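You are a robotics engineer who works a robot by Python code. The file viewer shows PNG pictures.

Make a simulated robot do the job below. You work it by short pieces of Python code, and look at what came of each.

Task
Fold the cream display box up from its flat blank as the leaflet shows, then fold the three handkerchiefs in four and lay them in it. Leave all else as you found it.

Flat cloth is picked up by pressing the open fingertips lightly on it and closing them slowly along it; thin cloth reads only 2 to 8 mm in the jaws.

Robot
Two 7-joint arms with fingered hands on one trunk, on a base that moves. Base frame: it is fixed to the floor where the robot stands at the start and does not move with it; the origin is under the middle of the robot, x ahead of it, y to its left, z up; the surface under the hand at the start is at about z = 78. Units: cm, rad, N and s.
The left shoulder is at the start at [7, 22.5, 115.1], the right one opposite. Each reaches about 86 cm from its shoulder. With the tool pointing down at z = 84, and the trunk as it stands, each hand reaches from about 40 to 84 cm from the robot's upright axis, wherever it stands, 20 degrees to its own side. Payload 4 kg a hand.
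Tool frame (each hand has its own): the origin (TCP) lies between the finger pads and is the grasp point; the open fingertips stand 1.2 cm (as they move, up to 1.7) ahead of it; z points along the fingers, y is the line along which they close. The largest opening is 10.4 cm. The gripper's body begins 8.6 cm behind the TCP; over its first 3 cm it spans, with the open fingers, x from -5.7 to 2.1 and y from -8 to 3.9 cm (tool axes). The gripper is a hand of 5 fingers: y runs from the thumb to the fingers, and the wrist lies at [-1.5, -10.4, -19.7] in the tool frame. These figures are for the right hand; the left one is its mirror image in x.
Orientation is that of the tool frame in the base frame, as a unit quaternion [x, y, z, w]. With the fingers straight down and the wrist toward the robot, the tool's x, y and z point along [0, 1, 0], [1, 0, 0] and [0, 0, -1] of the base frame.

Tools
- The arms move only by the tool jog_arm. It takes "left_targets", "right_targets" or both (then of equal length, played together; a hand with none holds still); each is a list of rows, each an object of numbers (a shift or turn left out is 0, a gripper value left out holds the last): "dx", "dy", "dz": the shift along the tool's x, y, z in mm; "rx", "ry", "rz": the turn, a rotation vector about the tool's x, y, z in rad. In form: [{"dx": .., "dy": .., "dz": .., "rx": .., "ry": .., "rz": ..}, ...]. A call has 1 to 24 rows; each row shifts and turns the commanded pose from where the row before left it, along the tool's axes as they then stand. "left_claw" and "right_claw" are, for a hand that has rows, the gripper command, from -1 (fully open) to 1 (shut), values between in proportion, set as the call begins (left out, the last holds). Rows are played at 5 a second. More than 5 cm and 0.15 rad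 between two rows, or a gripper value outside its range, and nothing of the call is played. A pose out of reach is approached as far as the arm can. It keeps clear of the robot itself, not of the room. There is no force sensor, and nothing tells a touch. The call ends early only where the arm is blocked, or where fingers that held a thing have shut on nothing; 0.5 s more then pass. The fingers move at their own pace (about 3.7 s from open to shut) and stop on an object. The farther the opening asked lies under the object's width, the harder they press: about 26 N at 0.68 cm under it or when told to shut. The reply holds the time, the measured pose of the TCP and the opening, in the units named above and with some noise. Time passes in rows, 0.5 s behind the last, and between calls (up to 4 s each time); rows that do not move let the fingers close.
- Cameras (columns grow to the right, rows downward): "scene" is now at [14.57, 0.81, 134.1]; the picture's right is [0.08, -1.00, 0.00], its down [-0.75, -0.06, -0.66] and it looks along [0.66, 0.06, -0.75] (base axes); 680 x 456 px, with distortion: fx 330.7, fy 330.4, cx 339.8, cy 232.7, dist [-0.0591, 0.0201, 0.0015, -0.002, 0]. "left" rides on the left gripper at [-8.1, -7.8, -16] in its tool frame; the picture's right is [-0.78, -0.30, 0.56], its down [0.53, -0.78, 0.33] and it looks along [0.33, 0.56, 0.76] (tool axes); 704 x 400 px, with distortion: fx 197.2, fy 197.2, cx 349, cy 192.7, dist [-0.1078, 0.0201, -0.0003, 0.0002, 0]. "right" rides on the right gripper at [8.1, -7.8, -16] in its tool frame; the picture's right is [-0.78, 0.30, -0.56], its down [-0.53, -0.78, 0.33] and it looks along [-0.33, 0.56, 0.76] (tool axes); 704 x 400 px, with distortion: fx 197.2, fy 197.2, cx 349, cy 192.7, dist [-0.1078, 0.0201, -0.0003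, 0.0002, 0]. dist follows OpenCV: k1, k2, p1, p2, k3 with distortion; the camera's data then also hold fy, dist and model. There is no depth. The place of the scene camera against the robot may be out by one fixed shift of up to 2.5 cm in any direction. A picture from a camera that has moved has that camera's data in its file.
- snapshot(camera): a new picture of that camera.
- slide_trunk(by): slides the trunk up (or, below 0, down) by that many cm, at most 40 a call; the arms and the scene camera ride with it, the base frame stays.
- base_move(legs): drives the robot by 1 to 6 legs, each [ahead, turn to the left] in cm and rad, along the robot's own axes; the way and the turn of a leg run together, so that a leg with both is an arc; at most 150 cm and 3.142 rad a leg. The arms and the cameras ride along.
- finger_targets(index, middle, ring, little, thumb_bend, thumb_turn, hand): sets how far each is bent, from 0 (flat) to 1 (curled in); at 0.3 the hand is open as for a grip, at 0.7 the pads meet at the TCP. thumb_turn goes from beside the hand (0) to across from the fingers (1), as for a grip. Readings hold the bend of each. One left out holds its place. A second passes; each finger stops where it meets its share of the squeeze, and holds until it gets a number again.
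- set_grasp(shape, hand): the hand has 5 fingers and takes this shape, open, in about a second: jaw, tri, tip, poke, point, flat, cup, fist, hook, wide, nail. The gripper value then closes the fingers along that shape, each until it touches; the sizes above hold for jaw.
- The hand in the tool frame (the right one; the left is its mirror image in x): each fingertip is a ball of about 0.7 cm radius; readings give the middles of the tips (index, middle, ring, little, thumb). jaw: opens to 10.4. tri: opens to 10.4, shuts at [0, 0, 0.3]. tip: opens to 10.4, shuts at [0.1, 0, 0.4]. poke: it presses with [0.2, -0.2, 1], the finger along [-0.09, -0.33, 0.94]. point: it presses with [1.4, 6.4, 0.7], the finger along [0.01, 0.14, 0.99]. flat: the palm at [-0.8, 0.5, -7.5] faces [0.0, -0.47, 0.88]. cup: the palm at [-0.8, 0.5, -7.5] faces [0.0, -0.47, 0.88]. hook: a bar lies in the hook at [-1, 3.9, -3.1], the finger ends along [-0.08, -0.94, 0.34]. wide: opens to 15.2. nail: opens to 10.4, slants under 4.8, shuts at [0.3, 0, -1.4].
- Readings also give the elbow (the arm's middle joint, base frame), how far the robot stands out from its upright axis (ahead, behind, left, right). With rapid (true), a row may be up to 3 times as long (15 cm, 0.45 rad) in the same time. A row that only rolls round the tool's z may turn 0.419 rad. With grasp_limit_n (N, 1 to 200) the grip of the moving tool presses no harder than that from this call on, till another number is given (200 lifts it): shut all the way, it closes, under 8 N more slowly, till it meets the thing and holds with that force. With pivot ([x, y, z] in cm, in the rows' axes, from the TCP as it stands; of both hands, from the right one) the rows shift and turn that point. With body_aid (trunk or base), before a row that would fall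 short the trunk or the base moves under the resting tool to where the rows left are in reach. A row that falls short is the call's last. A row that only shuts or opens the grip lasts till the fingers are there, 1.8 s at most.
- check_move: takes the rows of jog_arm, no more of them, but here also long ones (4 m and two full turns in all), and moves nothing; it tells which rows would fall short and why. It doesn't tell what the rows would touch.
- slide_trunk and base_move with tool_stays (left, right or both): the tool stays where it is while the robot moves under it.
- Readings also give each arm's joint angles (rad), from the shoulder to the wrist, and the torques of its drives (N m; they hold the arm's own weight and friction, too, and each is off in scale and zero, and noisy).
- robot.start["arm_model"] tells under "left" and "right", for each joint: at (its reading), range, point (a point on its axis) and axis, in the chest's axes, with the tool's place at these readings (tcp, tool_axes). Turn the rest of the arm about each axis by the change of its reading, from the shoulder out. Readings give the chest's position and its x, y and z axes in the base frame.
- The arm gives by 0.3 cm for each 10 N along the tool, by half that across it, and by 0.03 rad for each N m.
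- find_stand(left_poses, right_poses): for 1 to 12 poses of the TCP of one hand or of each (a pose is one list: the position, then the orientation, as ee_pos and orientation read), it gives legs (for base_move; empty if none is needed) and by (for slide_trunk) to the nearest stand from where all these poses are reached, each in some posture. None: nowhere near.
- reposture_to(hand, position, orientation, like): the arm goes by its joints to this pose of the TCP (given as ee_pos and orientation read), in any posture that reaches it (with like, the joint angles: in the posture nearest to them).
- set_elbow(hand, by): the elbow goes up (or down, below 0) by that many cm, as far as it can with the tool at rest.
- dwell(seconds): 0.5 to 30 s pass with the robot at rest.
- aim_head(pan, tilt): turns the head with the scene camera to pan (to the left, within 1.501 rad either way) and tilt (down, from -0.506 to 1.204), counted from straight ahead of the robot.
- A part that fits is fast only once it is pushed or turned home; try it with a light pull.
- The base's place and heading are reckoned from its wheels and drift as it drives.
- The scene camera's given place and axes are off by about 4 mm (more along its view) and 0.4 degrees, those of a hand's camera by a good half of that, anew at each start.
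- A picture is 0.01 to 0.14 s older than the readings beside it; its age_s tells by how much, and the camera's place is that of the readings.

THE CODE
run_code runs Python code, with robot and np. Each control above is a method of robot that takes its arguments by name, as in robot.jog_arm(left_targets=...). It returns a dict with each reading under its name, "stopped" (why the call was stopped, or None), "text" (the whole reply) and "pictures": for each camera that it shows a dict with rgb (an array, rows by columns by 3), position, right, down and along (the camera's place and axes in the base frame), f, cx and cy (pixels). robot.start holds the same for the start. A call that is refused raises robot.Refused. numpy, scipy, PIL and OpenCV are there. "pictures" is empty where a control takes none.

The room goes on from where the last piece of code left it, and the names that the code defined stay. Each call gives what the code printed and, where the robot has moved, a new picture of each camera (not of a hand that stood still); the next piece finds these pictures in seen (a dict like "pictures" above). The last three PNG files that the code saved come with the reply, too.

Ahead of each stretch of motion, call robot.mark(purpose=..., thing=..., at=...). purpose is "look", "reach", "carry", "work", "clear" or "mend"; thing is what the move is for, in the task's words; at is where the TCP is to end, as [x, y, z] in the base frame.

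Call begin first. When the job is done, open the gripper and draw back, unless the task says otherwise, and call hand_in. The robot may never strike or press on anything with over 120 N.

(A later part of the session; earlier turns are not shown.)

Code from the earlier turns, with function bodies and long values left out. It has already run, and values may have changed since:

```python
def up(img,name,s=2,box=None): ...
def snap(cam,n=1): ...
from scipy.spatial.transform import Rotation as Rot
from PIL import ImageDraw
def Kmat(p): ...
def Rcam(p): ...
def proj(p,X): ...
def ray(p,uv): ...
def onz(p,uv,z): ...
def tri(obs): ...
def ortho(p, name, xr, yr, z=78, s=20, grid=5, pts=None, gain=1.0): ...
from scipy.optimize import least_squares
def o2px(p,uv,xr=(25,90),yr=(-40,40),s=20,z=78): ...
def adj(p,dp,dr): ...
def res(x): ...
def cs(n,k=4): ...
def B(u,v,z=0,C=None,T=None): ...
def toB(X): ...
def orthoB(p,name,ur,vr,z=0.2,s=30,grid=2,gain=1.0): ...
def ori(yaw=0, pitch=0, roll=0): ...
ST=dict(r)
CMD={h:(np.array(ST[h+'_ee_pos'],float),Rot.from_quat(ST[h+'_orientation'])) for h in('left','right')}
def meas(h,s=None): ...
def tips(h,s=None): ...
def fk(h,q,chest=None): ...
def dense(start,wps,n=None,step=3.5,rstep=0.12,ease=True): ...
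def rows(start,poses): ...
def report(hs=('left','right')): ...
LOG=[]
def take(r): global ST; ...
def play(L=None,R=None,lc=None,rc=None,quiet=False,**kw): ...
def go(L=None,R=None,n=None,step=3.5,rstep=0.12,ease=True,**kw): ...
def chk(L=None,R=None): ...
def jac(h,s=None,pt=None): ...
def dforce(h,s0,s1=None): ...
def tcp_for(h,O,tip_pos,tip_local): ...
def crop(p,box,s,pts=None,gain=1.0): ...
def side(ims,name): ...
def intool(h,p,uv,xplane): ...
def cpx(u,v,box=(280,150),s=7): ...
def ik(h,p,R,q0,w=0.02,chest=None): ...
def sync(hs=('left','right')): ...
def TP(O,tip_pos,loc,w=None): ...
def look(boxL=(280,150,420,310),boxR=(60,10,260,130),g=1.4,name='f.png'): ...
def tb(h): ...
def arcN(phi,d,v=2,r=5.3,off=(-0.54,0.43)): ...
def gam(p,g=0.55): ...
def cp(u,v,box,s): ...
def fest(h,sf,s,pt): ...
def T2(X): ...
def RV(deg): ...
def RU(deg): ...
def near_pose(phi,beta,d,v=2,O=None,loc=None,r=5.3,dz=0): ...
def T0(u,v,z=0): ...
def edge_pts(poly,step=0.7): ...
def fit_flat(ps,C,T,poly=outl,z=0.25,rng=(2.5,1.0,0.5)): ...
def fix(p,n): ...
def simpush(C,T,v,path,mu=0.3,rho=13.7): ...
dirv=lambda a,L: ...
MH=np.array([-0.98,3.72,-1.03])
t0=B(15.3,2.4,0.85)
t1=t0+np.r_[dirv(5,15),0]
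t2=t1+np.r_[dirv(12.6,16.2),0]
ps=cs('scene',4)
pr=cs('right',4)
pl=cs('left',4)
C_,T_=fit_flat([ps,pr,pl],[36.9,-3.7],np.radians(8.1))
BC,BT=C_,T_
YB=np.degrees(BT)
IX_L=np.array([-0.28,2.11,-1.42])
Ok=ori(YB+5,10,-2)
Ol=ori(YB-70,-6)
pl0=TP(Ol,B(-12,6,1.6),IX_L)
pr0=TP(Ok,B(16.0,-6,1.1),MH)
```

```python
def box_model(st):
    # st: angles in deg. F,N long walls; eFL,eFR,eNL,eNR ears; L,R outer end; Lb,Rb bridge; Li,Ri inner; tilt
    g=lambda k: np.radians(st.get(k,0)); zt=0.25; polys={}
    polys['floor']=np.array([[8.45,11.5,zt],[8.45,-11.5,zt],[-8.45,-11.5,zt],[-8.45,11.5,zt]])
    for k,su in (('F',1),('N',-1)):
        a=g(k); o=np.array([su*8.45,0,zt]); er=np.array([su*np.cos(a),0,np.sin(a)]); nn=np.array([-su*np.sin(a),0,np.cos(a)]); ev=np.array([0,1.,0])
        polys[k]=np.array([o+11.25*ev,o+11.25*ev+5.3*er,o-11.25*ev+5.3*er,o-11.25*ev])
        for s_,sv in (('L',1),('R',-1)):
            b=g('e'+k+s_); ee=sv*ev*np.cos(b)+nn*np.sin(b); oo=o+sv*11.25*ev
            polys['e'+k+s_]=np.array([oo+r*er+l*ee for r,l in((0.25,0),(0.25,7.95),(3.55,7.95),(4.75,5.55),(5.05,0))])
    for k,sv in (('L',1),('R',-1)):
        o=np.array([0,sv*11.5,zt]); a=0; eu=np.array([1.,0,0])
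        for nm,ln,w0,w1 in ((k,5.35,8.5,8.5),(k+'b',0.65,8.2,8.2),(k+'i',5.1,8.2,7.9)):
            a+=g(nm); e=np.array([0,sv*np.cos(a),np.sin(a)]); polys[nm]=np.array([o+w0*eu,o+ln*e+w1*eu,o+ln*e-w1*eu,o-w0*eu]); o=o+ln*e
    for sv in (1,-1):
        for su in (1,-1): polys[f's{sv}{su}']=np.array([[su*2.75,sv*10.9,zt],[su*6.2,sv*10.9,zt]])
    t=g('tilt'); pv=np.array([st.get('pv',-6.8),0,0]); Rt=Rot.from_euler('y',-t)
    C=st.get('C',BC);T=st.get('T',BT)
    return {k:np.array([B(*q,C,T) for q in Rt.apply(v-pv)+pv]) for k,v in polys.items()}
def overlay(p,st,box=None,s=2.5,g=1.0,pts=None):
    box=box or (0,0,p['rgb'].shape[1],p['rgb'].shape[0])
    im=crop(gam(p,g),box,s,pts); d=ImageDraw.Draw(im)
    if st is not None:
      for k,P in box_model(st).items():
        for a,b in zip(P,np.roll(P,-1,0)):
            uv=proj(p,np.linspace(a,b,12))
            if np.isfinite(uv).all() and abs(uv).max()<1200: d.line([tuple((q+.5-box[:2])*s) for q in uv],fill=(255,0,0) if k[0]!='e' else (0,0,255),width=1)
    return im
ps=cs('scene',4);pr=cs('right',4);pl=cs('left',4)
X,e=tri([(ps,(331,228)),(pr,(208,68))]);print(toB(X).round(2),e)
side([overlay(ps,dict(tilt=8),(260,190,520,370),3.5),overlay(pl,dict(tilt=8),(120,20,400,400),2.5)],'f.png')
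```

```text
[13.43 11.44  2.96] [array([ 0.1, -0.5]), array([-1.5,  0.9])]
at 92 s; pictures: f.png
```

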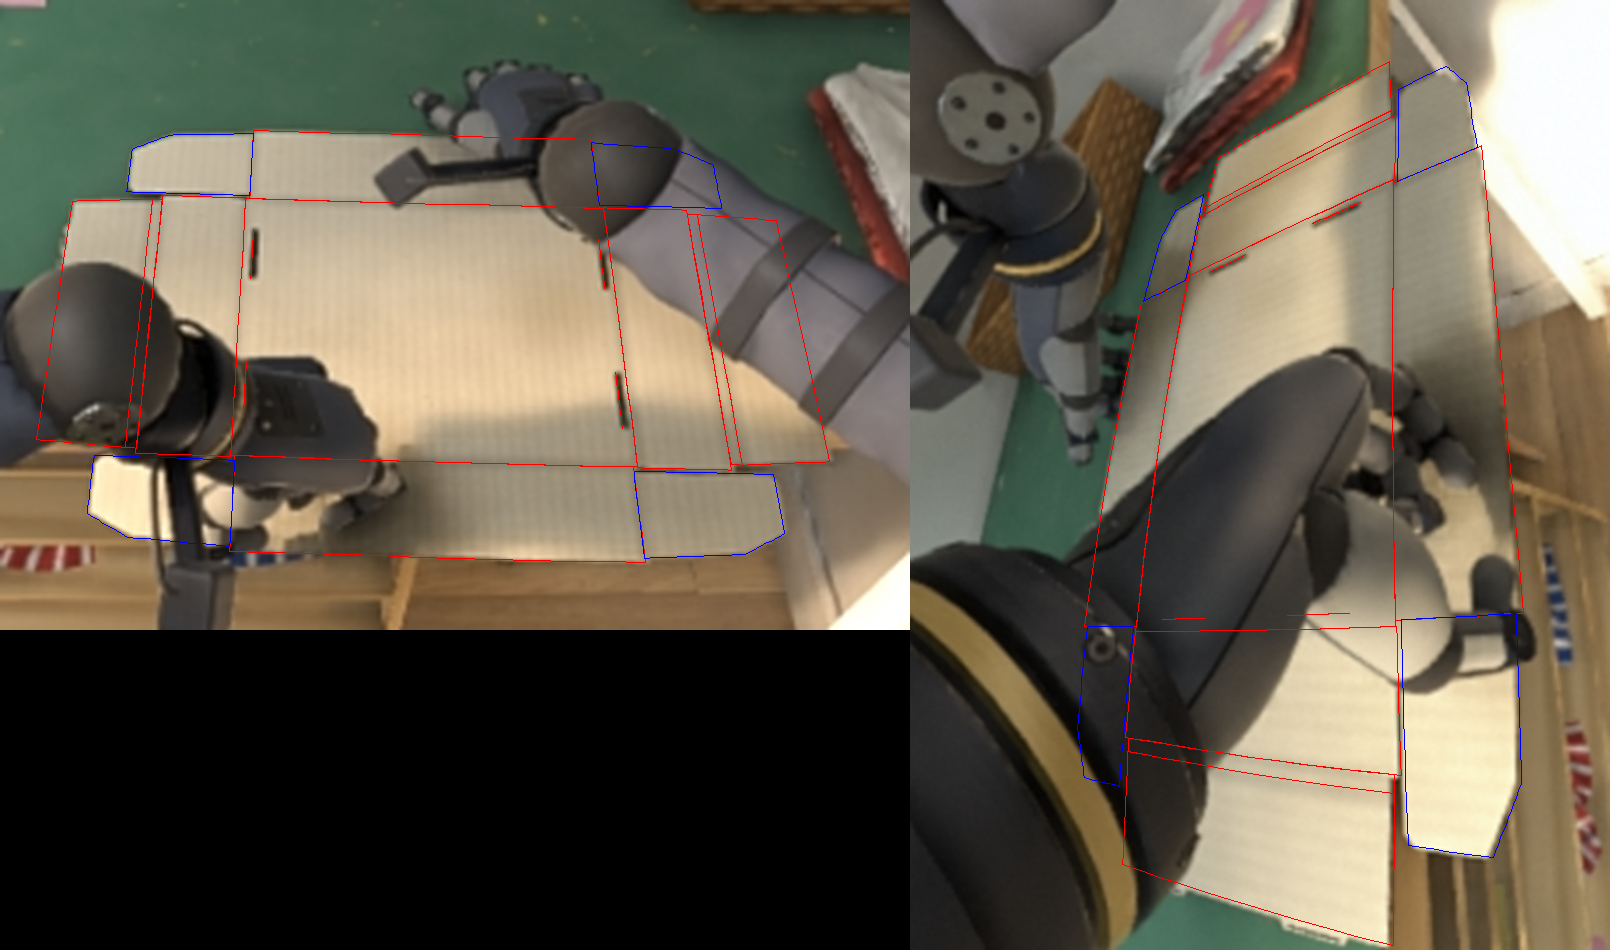

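```python
Ok=ori(YB+5,4,-2)
robot.mark(purpose="work",thing="far long wall, fold up",at=TP(Ok,B(12.5,-6,0.95),MH)[0].tolist())
play(L=dense(CMD['left'],[TP(Ol,B(-12,6,0.0),IX_L)],3),R=dense(CMD['right'],[TP(Ok,B(15.0,-6,0.95),MH),TP(Ok,B(12.4,-6,0.95),MH)],7))
Ol2=ori(YB-80,-1)
go(L=[TP(Ol,B(-11.7,6,2.2),IX_L,2.5),TP(Ol2,B(-4,6.5,3.6),IX_L),TP(Ol2,B(0,6.5,2.6),IX_L),TP(Ol2,B(0,6.5,0.55),IX_L,3)])
print(tb('left')[[0,4]],tb('right'))
ps=cs('scene',4);pr=cs('right',4);pl=cs('left',4)
side([overlay(ps,dict(F=22),(260,190,520,370),3.5),overlay(pl,dict(F=22),(120,20,450,400),2.5)],'f.png')
```

```text
left pos [23.49  2.97 76.81] err [ 0.03 -0.02  0.  ] rot err [ 0.003  0.005 -0.   ] w 2.89 nail bend [0.71, 0.93, 0.95, 0.96, 0.5, 1.0]
   q [0.71, 0.522, -1.319, 1.89, 0.803, -1.049, 0.023] tq [11.47, -0.31, 6.16, 5.23, 0.13, 0.66, 0.15] elbow [6.7, 38.5, 98.5]
right pos [46.07 -8.23 77.62] err [ 0.04 -0.05 -0.01] rot err [ 0.002 -0.     0.002] w 4.0 hook bend [0.59, 0.52, 0.58, 0.68, 0.76, 0.13]
   q [0.606, 0.506, -0.932, 1.593, 0.232, -1.112, 0.841] tq [17.35, 3.12, 5.22, 4.59, -0.81, 0.66, -0.19] elbow [15.0, -35.5, 96.9]
left pos [35.94  4.45 77.99] err [ 0.19 -0.35  0.82] rot err [-0.016 -0.009 -0.004] w 2.92 nail bend [0.72, 0.93, 0.95, 0.96, 0.5, 1.0]
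   q [0.878, 0.408, -1.246, 1.417, 1.312, -0.932, -0.632] tq [9.13, 4.01, 2.38, 0.64, -0.89, -0.53, -0.1] elbow [11.7, 35.7, 101.4]
[[ 0.08  6.25  1.53]
 [-0.52 10.46  1.5 ]] [[ 1.182e+01 -4.310e+00  1.310e+00]
 [ 1.233e+01 -6.060e+00  6.800e-01]
 [ 1.184e+01 -7.940e+00  1.250e+00]
 [ 1.103e+01 -9.810e+00  2.740e+00]
 [ 1.275e+01  1.000e-02  3.850e+00]]
at 96 s; pictures: scene, right, left, f.png
```

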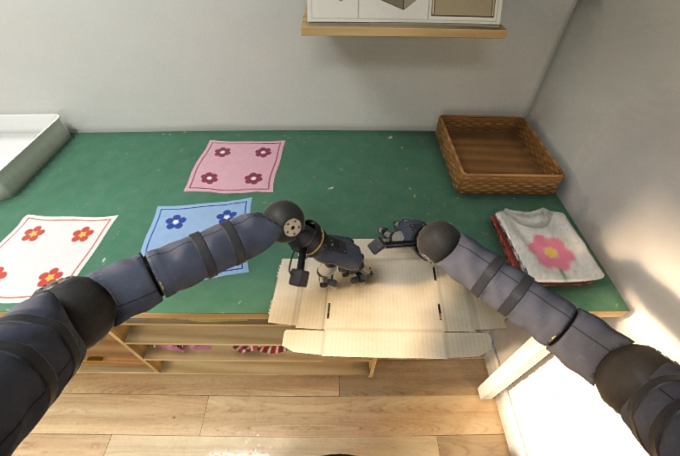

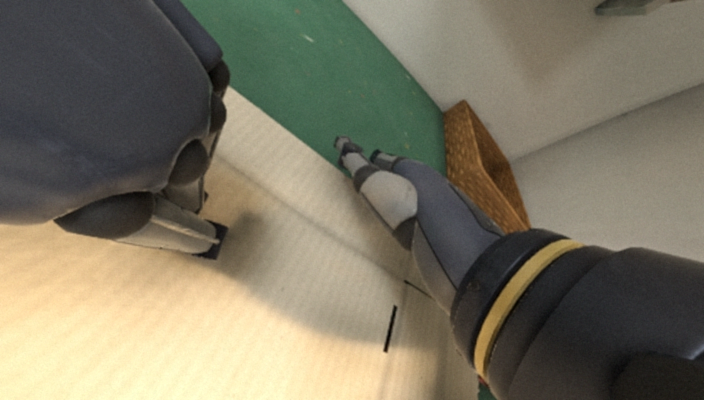

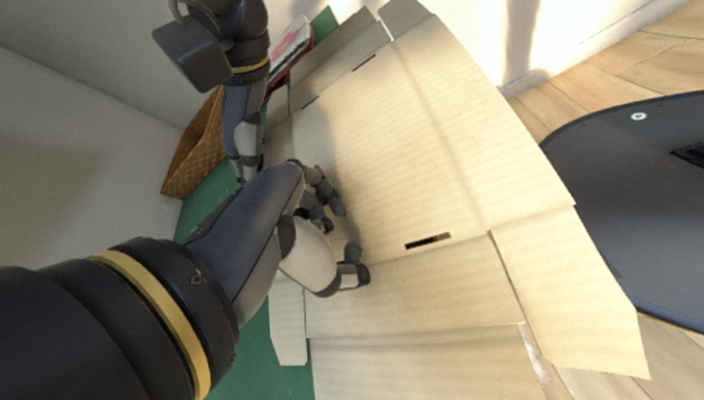

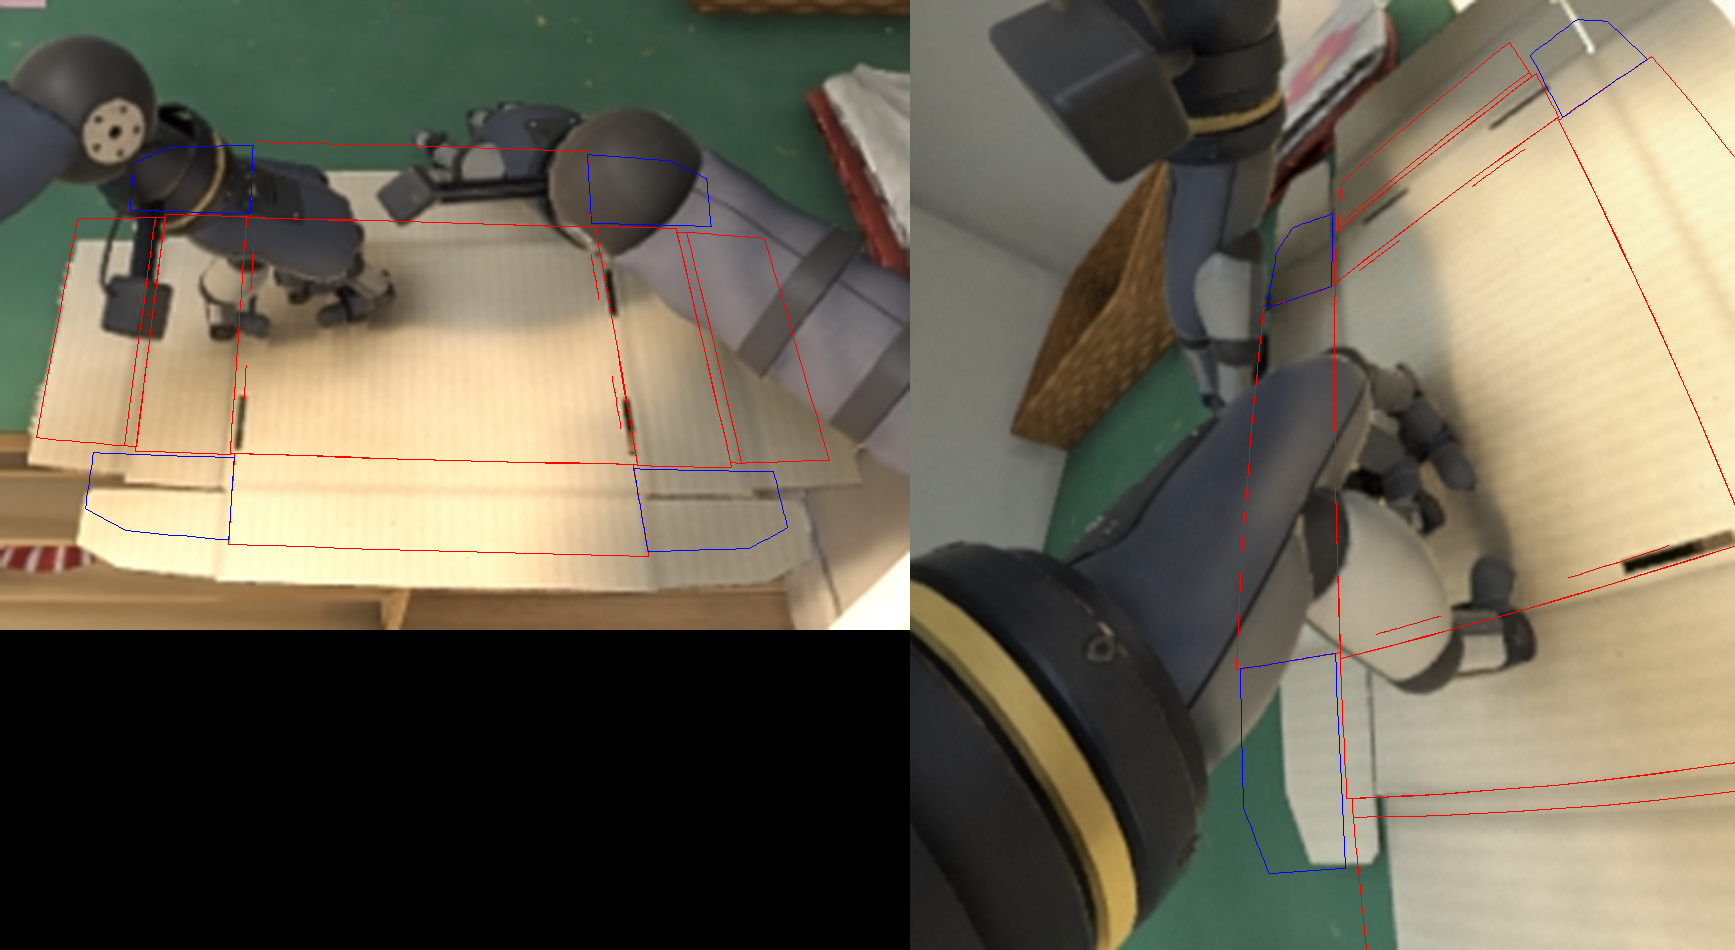

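```python
def fit_pts(obs,st0,free):
    # obs: list of (cam, pixel, panel, corner index)
    def mk(x):
        st=dict(st0)
        for k,v in zip(free,x):
            if k=='x': st['C']=np.array([v,st.get('C',BC)[1]])
            elif k=='y': st['C']=np.array([st.get('C',BC)[0],v])
            elif k=='yaw': st['T']=np.radians(v)
            else: st[k]=v
        return st
    x0=[st0.get('C',BC)[0] if k=='x' else st0.get('C',BC)[1] if k=='y' else np.degrees(st0.get('T',BT)) if k=='yaw' else st0.get(k,0) for k in free]
    def f(x):
        M=box_model(mk(x)); return np.concatenate([proj(c,M[k][i])[0]-np.array(uv) for c,uv,k,i in obs])
    s=least_squares(f,x0,loss='soft_l1'); print(dict(zip(free,s.x.round(2))),'res',s.fun.round(1)); return mk(s.x)
o=[(pl,(406,247),'s1-1',0),(pl,(449,236),'s1-1',1),(pl,(576,204),'N',1),(pl,(649,379),'eNL',2),(pl,(275,365),'eFL',2),(pr,(394,306),'s-11',1),(pr,(386,351),'s-11',0),(ps,(322,356),'N',1),(ps,(447,358),'N',2),(ps,(439,305),'s-1-1',0),(ps,(441,320),'s-1-1',1)]
st=fit_pts(o,dict(C=BC-[1.8,0]),['x','y','yaw','F','N','tilt'])
side([overlay(ps,st,(260,190,520,370),3.5),overlay(pl,st,(120,20,450,400),2.5)],'f.png')
side([overlay(pr,st,(200,80,480,360),3.5,0.7,tips('right')),overlay(pl,None,(200,110,320,230),7,0.7,tips('right'))],'g.png')
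```

```text
{'x': np.float64(34.65), 'y': np.float64(-4.0), 'yaw': np.float64(4.34), 'F': np.float64(-32.4), 'N': np.float64(4.62), 'tilt': np.float64(9.84)} res [-4.8 -2.6 -1.5 -3.1 -8.4  0.3  0.9 -0.2  0.1  0.2  2.   0.3 -5.8 -0.8
 -0.3 -0.3 -3.7  5.3 -2.6  1.6 -3.2  3.5]
at 96 s; pictures: f.png, g.png
```

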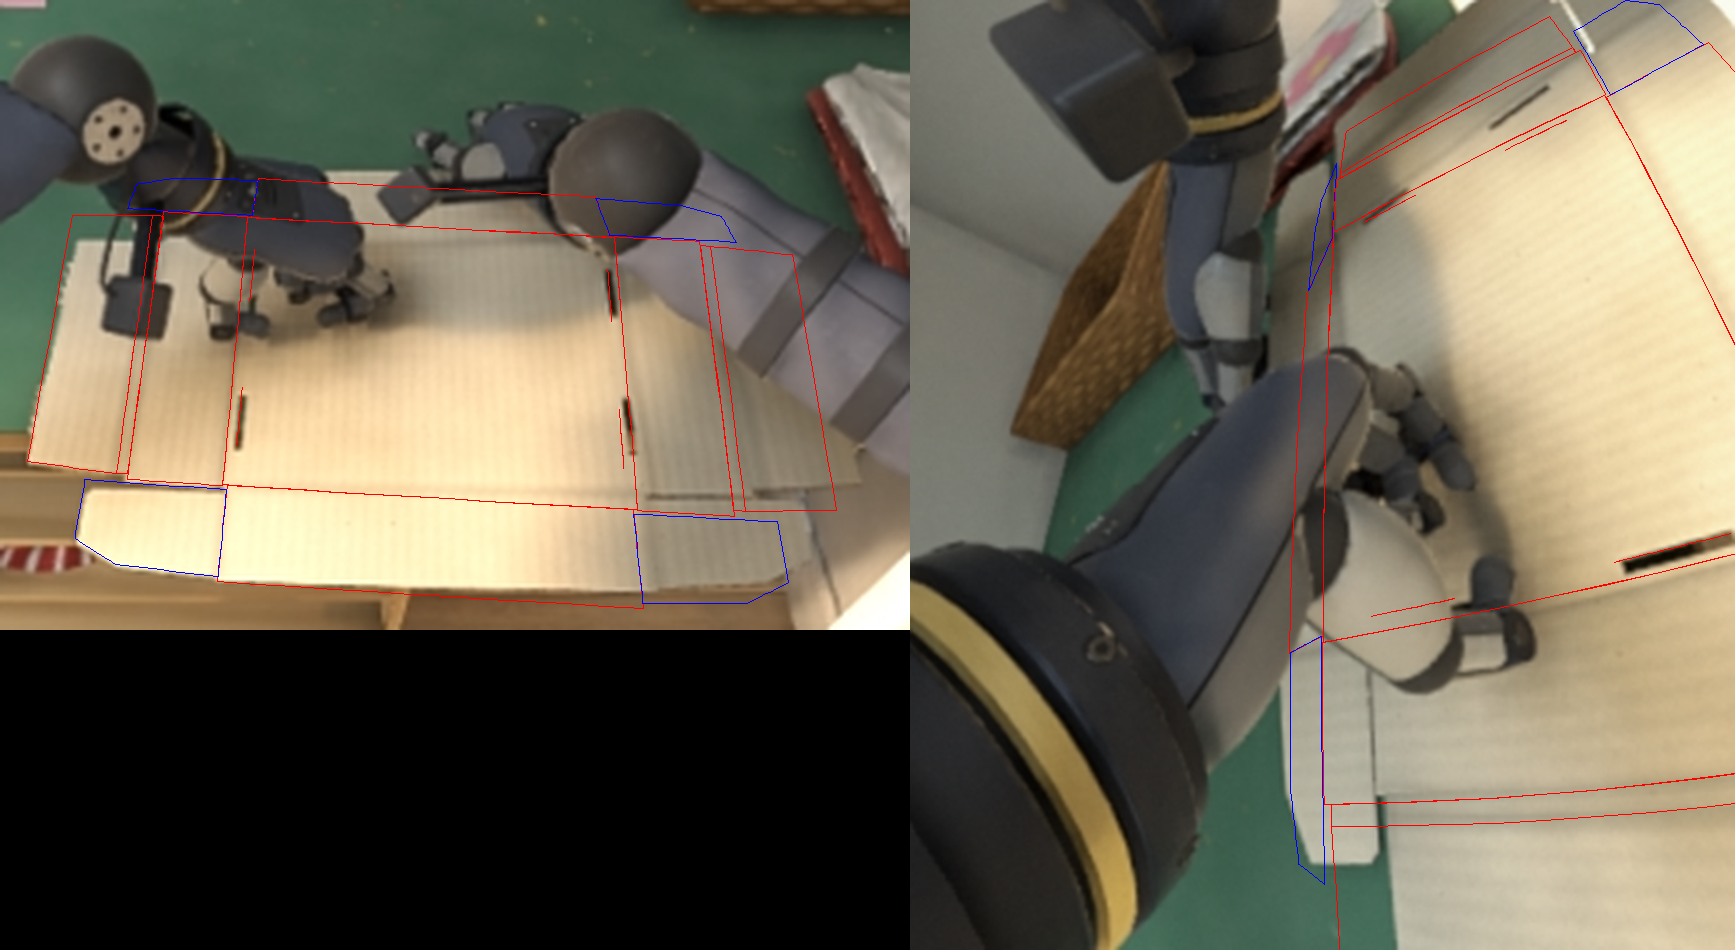

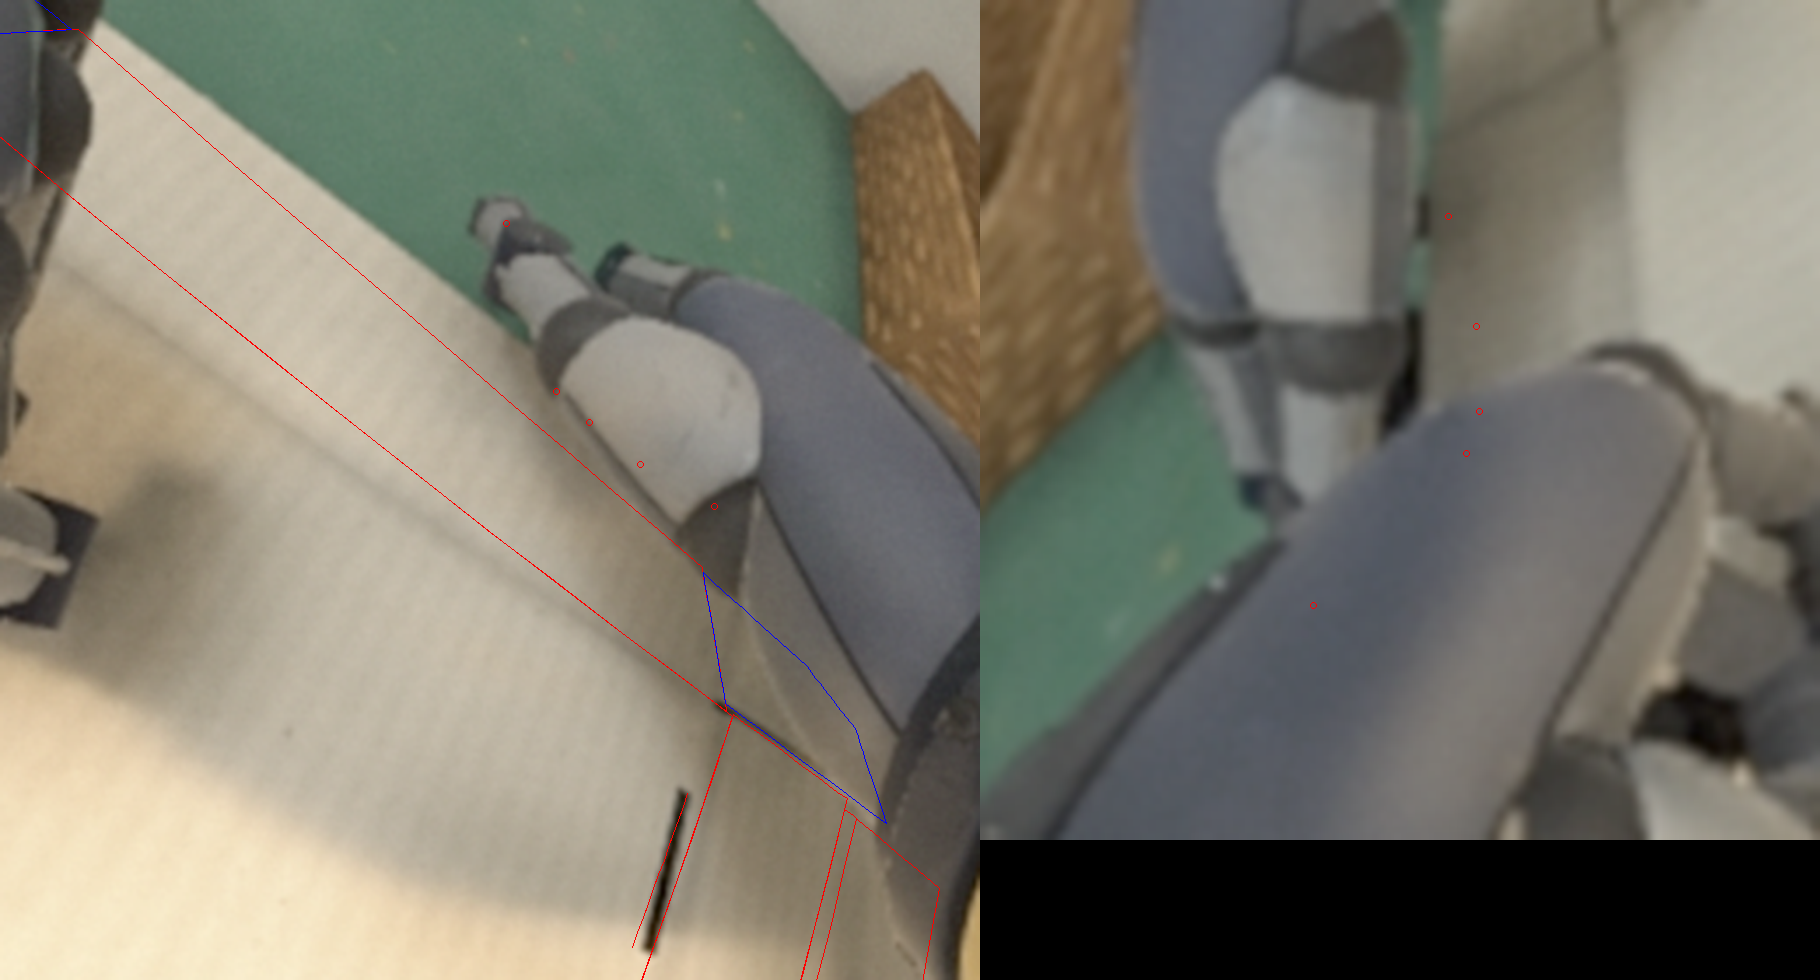

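```python
_bm=box_model
def box_model(st):
    s2=dict(st); s2['C']=np.zeros(2); s2['T']=0.; s2['tilt']=0
    M=_bm(s2); Rt=Rot.from_euler('xy',[st.get('roll',0),-st.get('tilt',0)],degrees=True)
    C=st.get('C',BC);T=st.get('T',BT)
    return {k:np.array([B(*q,C,T) for q in Rt.apply(v-[0,0,78])+[0,0,st.get('z',0)]]) for k,v in M.items()}
st=fit_pts(o+[(ps,(269,322),'Li',2),(pl,(487,231),'N',0)],dict(C=BC-[1.8,0]),['x','y','yaw','z','roll','tilt','F','N','L'])
side([overlay(ps,st,(260,190,520,370),3.5),overlay(pl,st,(120,20,450,400),2.5)],'f.png')
M=box_model(st); print([toB(q).round(2) for q in M['floor']],[toB(q).round(2) for q in M['F']])
```

```text
{'x': np.float64(34.46), 'y': np.float64(-3.89), 'yaw': np.float64(4.12), 'z': np.float64(1.05), 'roll': np.float64(-5.58), 'tilt': np.float64(1.75), 'F': np.float64(25.31), 'N': np.float64(3.86), 'L': np.float64(4.18)} res [-0.8 -0.1  0.7 -1.1 -0.5 -0.8 -0.1  0.2  1.2  1.5  1.3 -0.1 -2.4  1.1
 -1.5 -1.1 -1.2  1.  -2.  -1.  -2.1  0.2 -1.9  0.4 -2.9 -0.6]
[array([ 6.57, 11.3 ,  0.44]), array([  5.63, -11.57,   2.68]), array([-11.25, -10.93,   2.16]), array([-10.31,  11.94,  -0.07])] [array([ 6.56, 11.05,  0.47]), array([11.29, 11.09,  2.87]), array([ 10.36, -11.28,   5.05]), array([  5.64, -11.32,   2.65])]
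at 96 s; pictures: f.png
```

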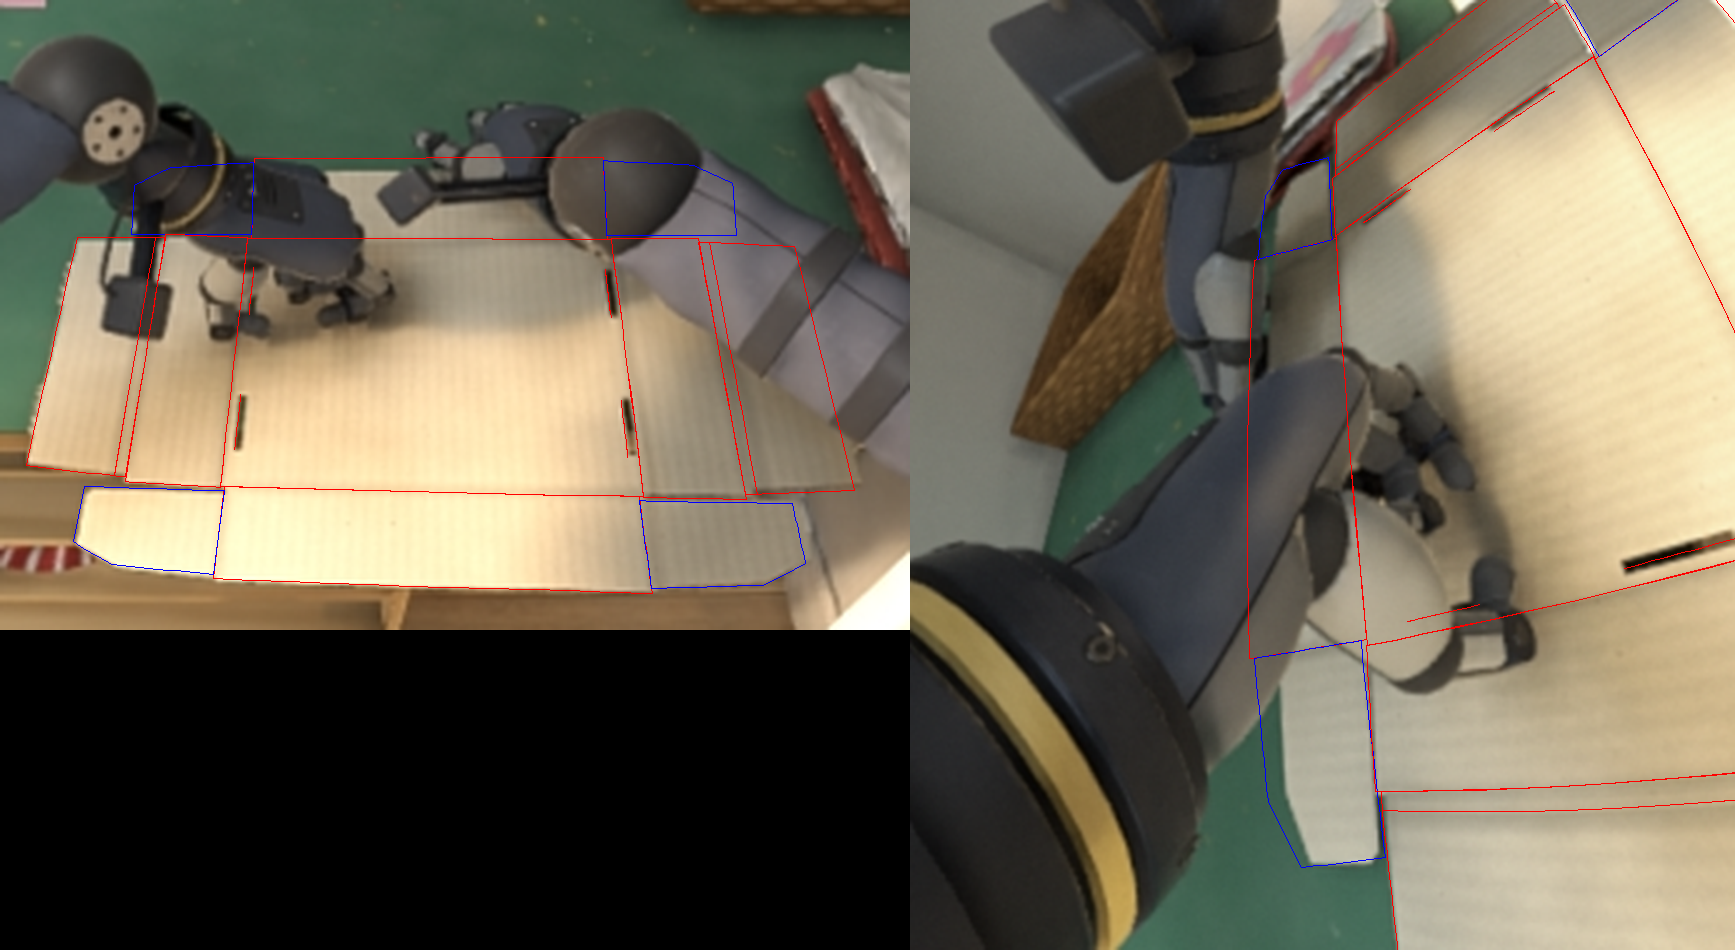

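```python
report(); print(ST['right_fingertips'],dforce('right',LOG[-2]))
def seg_dist(c,uv,a,b):
    P=proj(c,np.linspace(a,b,200)); d=np.linalg.norm(P-np.array(uv),axis=1); return np.nanmin(d)
def fit2(obs,edges,st0,free,verbose=True):
    def mk(x):
        st=dict(st0)
        for k,v in zip(free,x):
            if k=='x': st['C']=np.array([v,st.get('C',BC)[1]])
            elif k=='y': st['C']=np.array([st.get('C',BC)[0],v])
            elif k=='yaw': st['T']=np.radians(v)
            else: st[k]=v
        return st
    x0=[st0.get('C',BC)[0] if k=='x' else st0.get('C',BC)[1] if k=='y' else np.degrees(st0.get('T',BT)) if k=='yaw' else st0.get(k,0) for k in free]
    rs=[ray(c,uv)[0] for c,uv,k,i,j in edges]
    def f(x):
        M=box_model(mk(x)); out=[proj(c,M[k][i])[0]-np.array(uv) for c,uv,k,i in obs]
        for (c,uv,k,i,j),d in zip(edges,rs):
            n=np.cross(M[k][i]-c['position'],M[k][j]-c['position']); out.append([n@d/np.linalg.norm(n)*c['f']])
        return np.concatenate(out)
    s=least_squares(f,x0,loss='soft_l1')
    if verbose: print({k:round(float(v),2) for k,v in zip(free,s.x)},'res',s.fun.round(1))
    return mk(s.x)
o2=[q for q in o if q[2]!='eFL']+[(ps,(269,322),'Li',2),(pl,(487,231),'N',0),(pl,(306,365),'eFL',1)]
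ed=[(pr,(240,96),'F',1,2),(pr,(330,162),'F',1,2),(ps,(362,238.7),'F',1,2),(pl,(264.5,150),'F',1,2),(pr,(230,163),'F',0,3),(pr,(330,232),'F',0,3)]
st=fit2(o2,ed,st,['x','y','yaw','z','roll','tilt','F','N','L'])
M=box_model(st); print([toB(q).round(2) for q in M['floor']],[toB(q).round(2) for q in M['F']]); print(tb('right'))
side([overlay(pr,st,(200,80,480,360),3.3,0.7,tips('right')),overlay(pl,st,(120,20,450,400),2.5,1,tips('right'))],'f.png')
```

```text
left pos [35.94  4.45 77.99] err [ 0.19 -0.35  0.82] rot err [-0.016 -0.009 -0.004] w 2.92 nail bend [0.72, 0.93, 0.95, 0.96, 0.5, 1.0]
   q [0.878, 0.408, -1.246, 1.417, 1.312, -0.932, -0.632] tq [9.13, 4.01, 2.38, 0.64, -0.89, -0.53, -0.1] elbow [11.7, 35.7, 101.4]
right pos [45.99 -8.26 77.46] err [-0.04 -0.08 -0.17] rot err [0.006 0.004 0.002] w 4.0 hook bend [0.59, 0.52, 0.58, 0.67, 0.76, 0.13]
   q [0.604, 0.504, -0.932, 1.583, 0.237, -1.101, 0.838] tq [19.43, 3.33, 6.59, 6.51, -1.1, 1.01, -0.26] elbow [14.9, -35.4, 97.0]
[[0.81, 3.38, -1.65], [-0.96, 3.69, -0.95], [-2.8, 3.07, -1.51], [-4.64, 2.2, -3.01], [4.96, 4.86, -4.22]] [ 3.   1.5 -6.8]
{'x': 34.44, 'y': -3.84, 'yaw': 4.29, 'z': 1.06, 'roll': -5.46, 'tilt': 2.43, 'F': 2.99, 'N': 3.88, 'L': 5.14} res [-0.3  0.3  1.3 -0.8 -0.6 -0.3  0.4 -0.2  1.3 -0.4 -2.7  0.9 -1.5 -0.6
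 -1.5  1.3 -2.3 -0.9 -2.4  0.4 -2.3  0.4 -2.3 -0.2  3.3 -1.4  1.5 -1.3
  0.6 -0.1  2.5  0.6]
[array([ 6.53, 11.37,  0.57]), array([  5.63, -11.51,   2.75]), array([-11.24, -10.91,   2.04]), array([-10.34,  11.97,  -0.15])] [array([ 6.52, 11.12,  0.59]), array([11.8 , 10.96,  1.09]), array([ 10.92, -11.42,   3.23]), array([  5.64, -11.26,   2.73])]
[[ 1.182e+01 -4.310e+00  1.310e+00]
 [ 1.233e+01 -6.060e+00  6.800e-01]
 [ 1.184e+01 -7.940e+00  1.250e+00]
 [ 1.103e+01 -9.810e+00  2.740e+00]
 [ 1.275e+01  1.000e-02  3.850e+00]]
at 96 s; pictures: f.png
```

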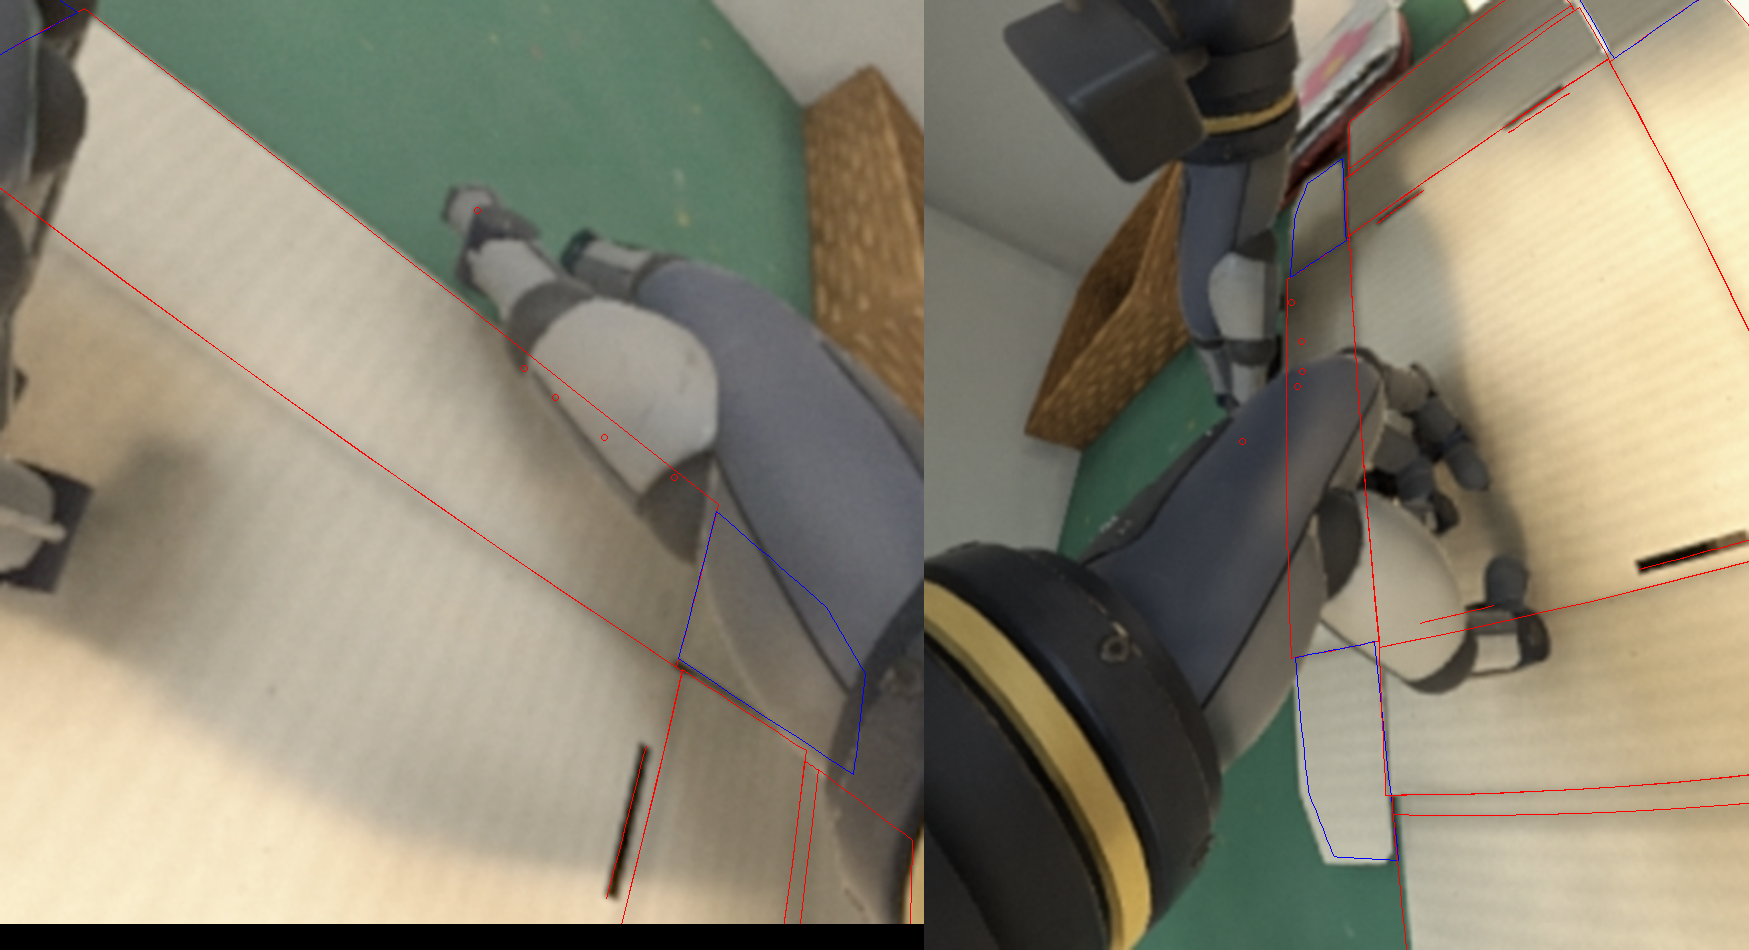

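```python
BC,BT=np.array([34.5,-3.9]),np.radians(4.3); YB=4.3
print(tb('right'),tb('left')[[0,4]])
IH=np.array([0.81,3.38,-1.65]); LH=np.array([-4.68,2.18,-3.13])
lit=CMD['right'][0]+CMD['right'][1].apply(LH)
Ok2=ori(YB+27,4,-2)
a=TP(Ok2,lit,LH); print('index would be',toB(a[0]+Ok2.apply(IH)).round(2))
ii=toB(a[0]+Ok2.apply(IH))
robot.mark(purpose="work",thing="far long wall, fold up",at=TP(Ok2,B(11.2,ii[1],ii[2]),IH)[0].tolist())
go(R=[a,TP(Ok2,B(11.4,ii[1],ii[2]),IH)],n=8)
take(robot.finger_targets(little=0.2,hand='right'))
print(ST['right_fingertips'],ST['right_bend'])
Ol3=ori(YB-80,-7)
go(L=[TP(Ol3,B(2.0,5.5,0.2),IX_L)],n=5); report(['right'])
print(tb('right'),tb('left')[[0,4]])
ps=cs('scene',4);pr=cs('right',4);pl=cs('left',4)
side([overlay(ps,dict(F=25),(260,190,520,370),3.5),overlay(pl,dict(F=25),(120,20,450,400),2.5,1,tips('right'))],'f.png')
```

```text
[[14.26 -3.96  1.31]
 [14.84 -5.69  0.68]
 [14.41 -7.58  1.25]
 [13.67 -9.48  2.74]
 [15.04  0.4   3.85]] [[ 2.15  6.19  1.53]
 [ 1.41 10.37  1.5 ]]
index would be [12.37 -3.99  1.48]
right pos [44.06 -9.78 77.48] err [ 0.23 -0.32 -0.15] rot err [-0.003  0.002 -0.011] w 3.97 hook bend [0.6, 0.52, 0.58, 0.68, 0.76, 0.13]
   q [0.621, 0.661, -0.99, 1.644, 0.511, -0.885, 0.503] tq [17.3, 2.34, 5.29, 8.16, 0.52, 1.4, -0.32] elbow [14.4, -40.0, 99.4]
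[[0.8, 3.2, -1.74], [-0.96, 3.69, -0.95], [-2.8, 3.07, -1.51], [-4.5, 2.76, -2.21], [4.96, 4.86, -4.22]] [0.61, 0.52, 0.58, 0.58, 0.76, 0.13]
left pos [35.99  3.95 77.76] err [ 0.2  -0.05  0.71] rot err [-0.014 -0.007 -0.005] w 2.65 nail bend [0.72, 0.93, 0.95, 0.96, 0.5, 1.0]
   q [0.929, 0.346, -1.292, 1.374, 1.264, -1.019, -0.588] tq [10.57, -0.68, 2.66, 2.29, -0.22, 0.53, 0.08] elbow [13.4, 34.0, 102.2]
right pos [43.98 -9.77 77.44] err [ 0.15 -0.31 -0.19] rot err [-0.003  0.002 -0.006] w 3.62 fingers bend [0.63, 0.52, 0.58, 0.44, 0.76, 0.13]
   q [0.62, 0.665, -0.99, 1.646, 0.511, -0.883, 0.501] tq [17.75, 1.66, 6.43, 7.95, 0.13, 1.88, -0.19] elbow [14.3, -40.0, 99.4]
[[11.39 -4.48  1.28]
 [12.66 -5.77  0.67]
 [12.89 -7.69  1.25]
 [15.02 -8.75  1.72]
 [10.82  0.06  3.79]] [[2.19 5.68 1.11]
 [1.53 9.72 1.5 ]]
at 100 s; pictures: scene, right, left, f.png
```

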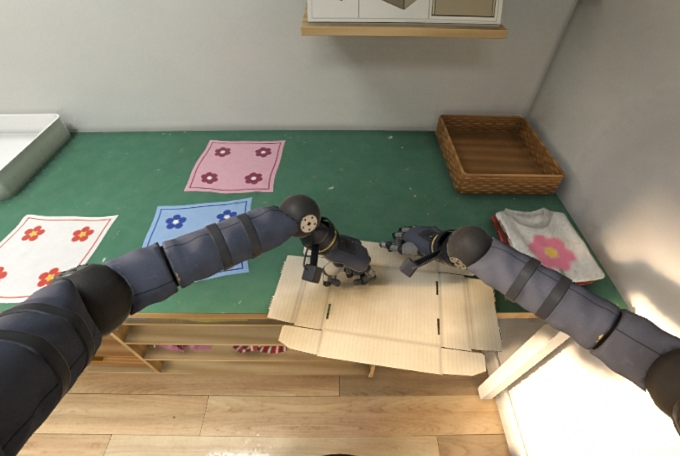

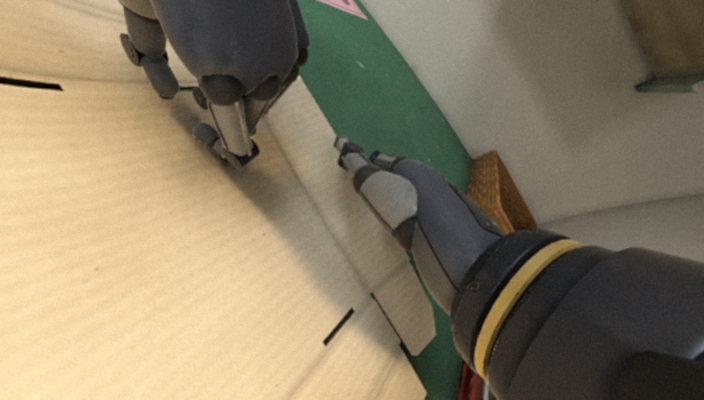

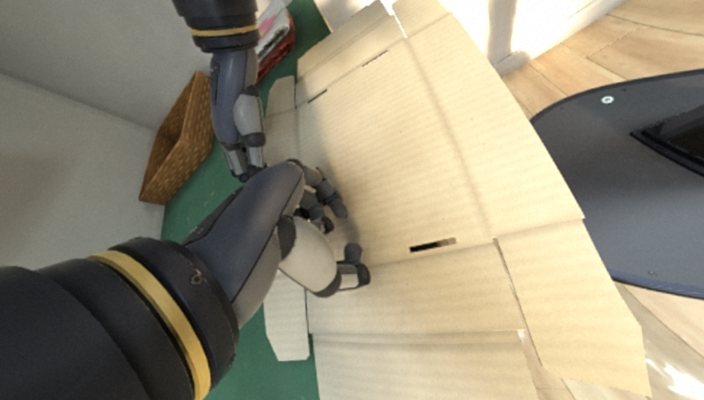

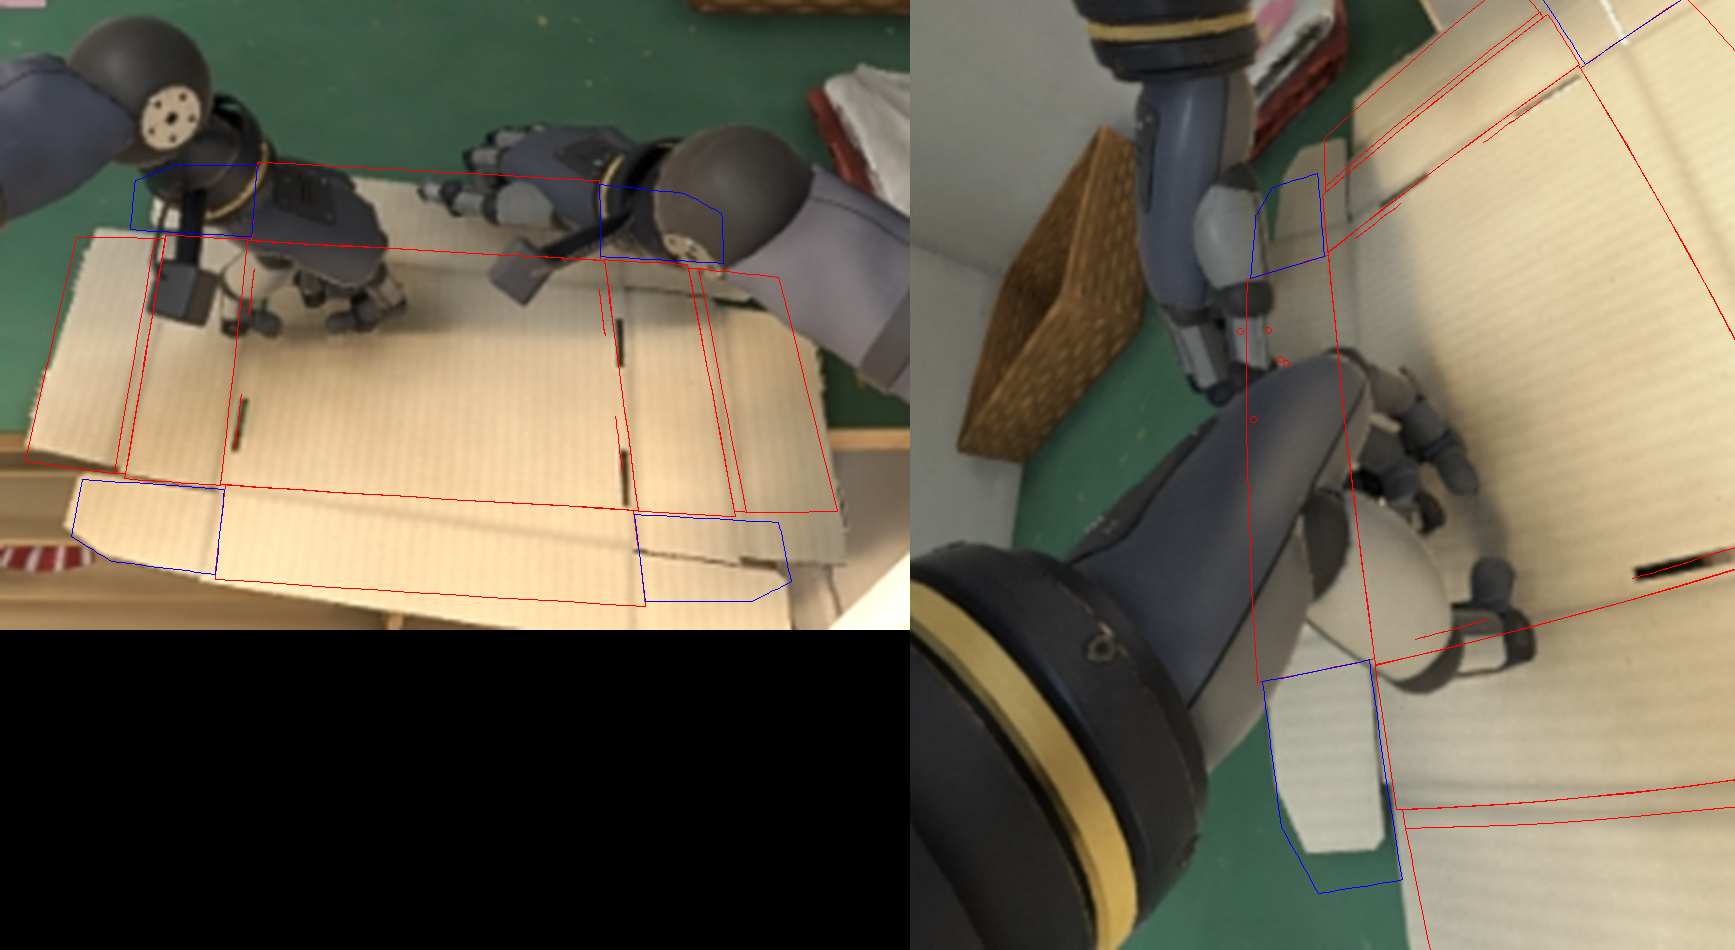

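```python
o3=[(pl,(411,249),'s1-1',0),(pl,(456,240),'s1-1',1),(pl,(584,218),'N',1),(pl,(496,239),'N',0),(pl,(308,359),'eFL',1),(pl,(279,361),'eFL',2),(pr,(353,310),'s-11',1),(pr,(325,344),'s-11',0),(pr,(62,87),'s1-1',0),(ps,(317,355.5),'N',1),(ps,(438,319),'s-1-1',0),(ps,(439,334),'s-1-1',1),(ps,(436.5,281),'s-11',1),(ps,(267,317),'Li',2),(ps,(287,255),'Li',1),(ps,(501,351),'Ri',2),(pr,(433,337),'eFR',2),(pr,(413,355),'eFR',1)]
ed=[(pr,(301,80),'F',1,2),(pr,(333,132),'F',1,2),(ps,(368,241.3),'F',1,2)]
st=fit2(o3,ed,dict(C=BC-[1,0],T=np.radians(-2)),['x','y','yaw','z','roll','tilt','F','N','L','R'])
BC,BT=st['C'],st['T']; YB=np.degrees(BT)
M=box_model(st); print([toB(q).round(2) for q in M['floor']],[toB(q).round(2) for q in M['F']]); print(tb('right'),tb('left')[[0,4]])
print('table edge',toB(T0(-36.1,20)),toB(T0(-36.1,-25)))
side([overlay(pr,st,(200,60,480,380),3.,0.7,tips('right')),overlay(pl,st,(120,0,450,400),2.5,1,tips('right'))],'f.png')
```

```text
{'x': 33.36, 'y': -4.28, 'yaw': -1.08, 'z': -0.0, 'roll': -0.08, 'tilt': 1.43, 'F': 14.51, 'N': 0.39, 'L': -1.23, 'R': 4.1} res [-0.9  0.5 -0.1  0.2 -0.2 -0.7 -5.  -1.1  0.4 -1.1 -0.5 -3.4 -0.5 -0.7
 -2.5 -0.3 -1.   0.1 -1.2  0.  -1.5 -0.5 -2.3  1.  -0.8 -0.6 -0.6  0.8
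  0.1 -0.4 -0.1 -0.1  0.4 -4.1  0.5  4.   0.4 -0.2  0.3]
[array([ 8.44, 11.5 ,  0.44]), array([  8.44, -11.5 ,   0.47]), array([ -8.45, -11.5 ,   0.05]), array([-8.45, 11.5 ,  0.02])] [array([ 8.44, 11.25,  0.44]), array([13.54, 11.25,  1.9 ]), array([ 13.54, -11.25,   1.93]), array([  8.44, -11.25,   0.47])]
[[12.89 -3.    1.28]
 [14.28 -4.16  0.67]
 [14.69 -6.05  1.25]
 [16.91 -6.9   1.72]
 [11.9   1.47  3.79]] [[ 2.78  6.26  1.11]
 [ 1.75 10.22  1.5 ]]
table edge [-6.37721256 21.07917792  0.        ] [  0.84299619 -23.33780741   0.        ]
at 100 s; pictures: f.png
```

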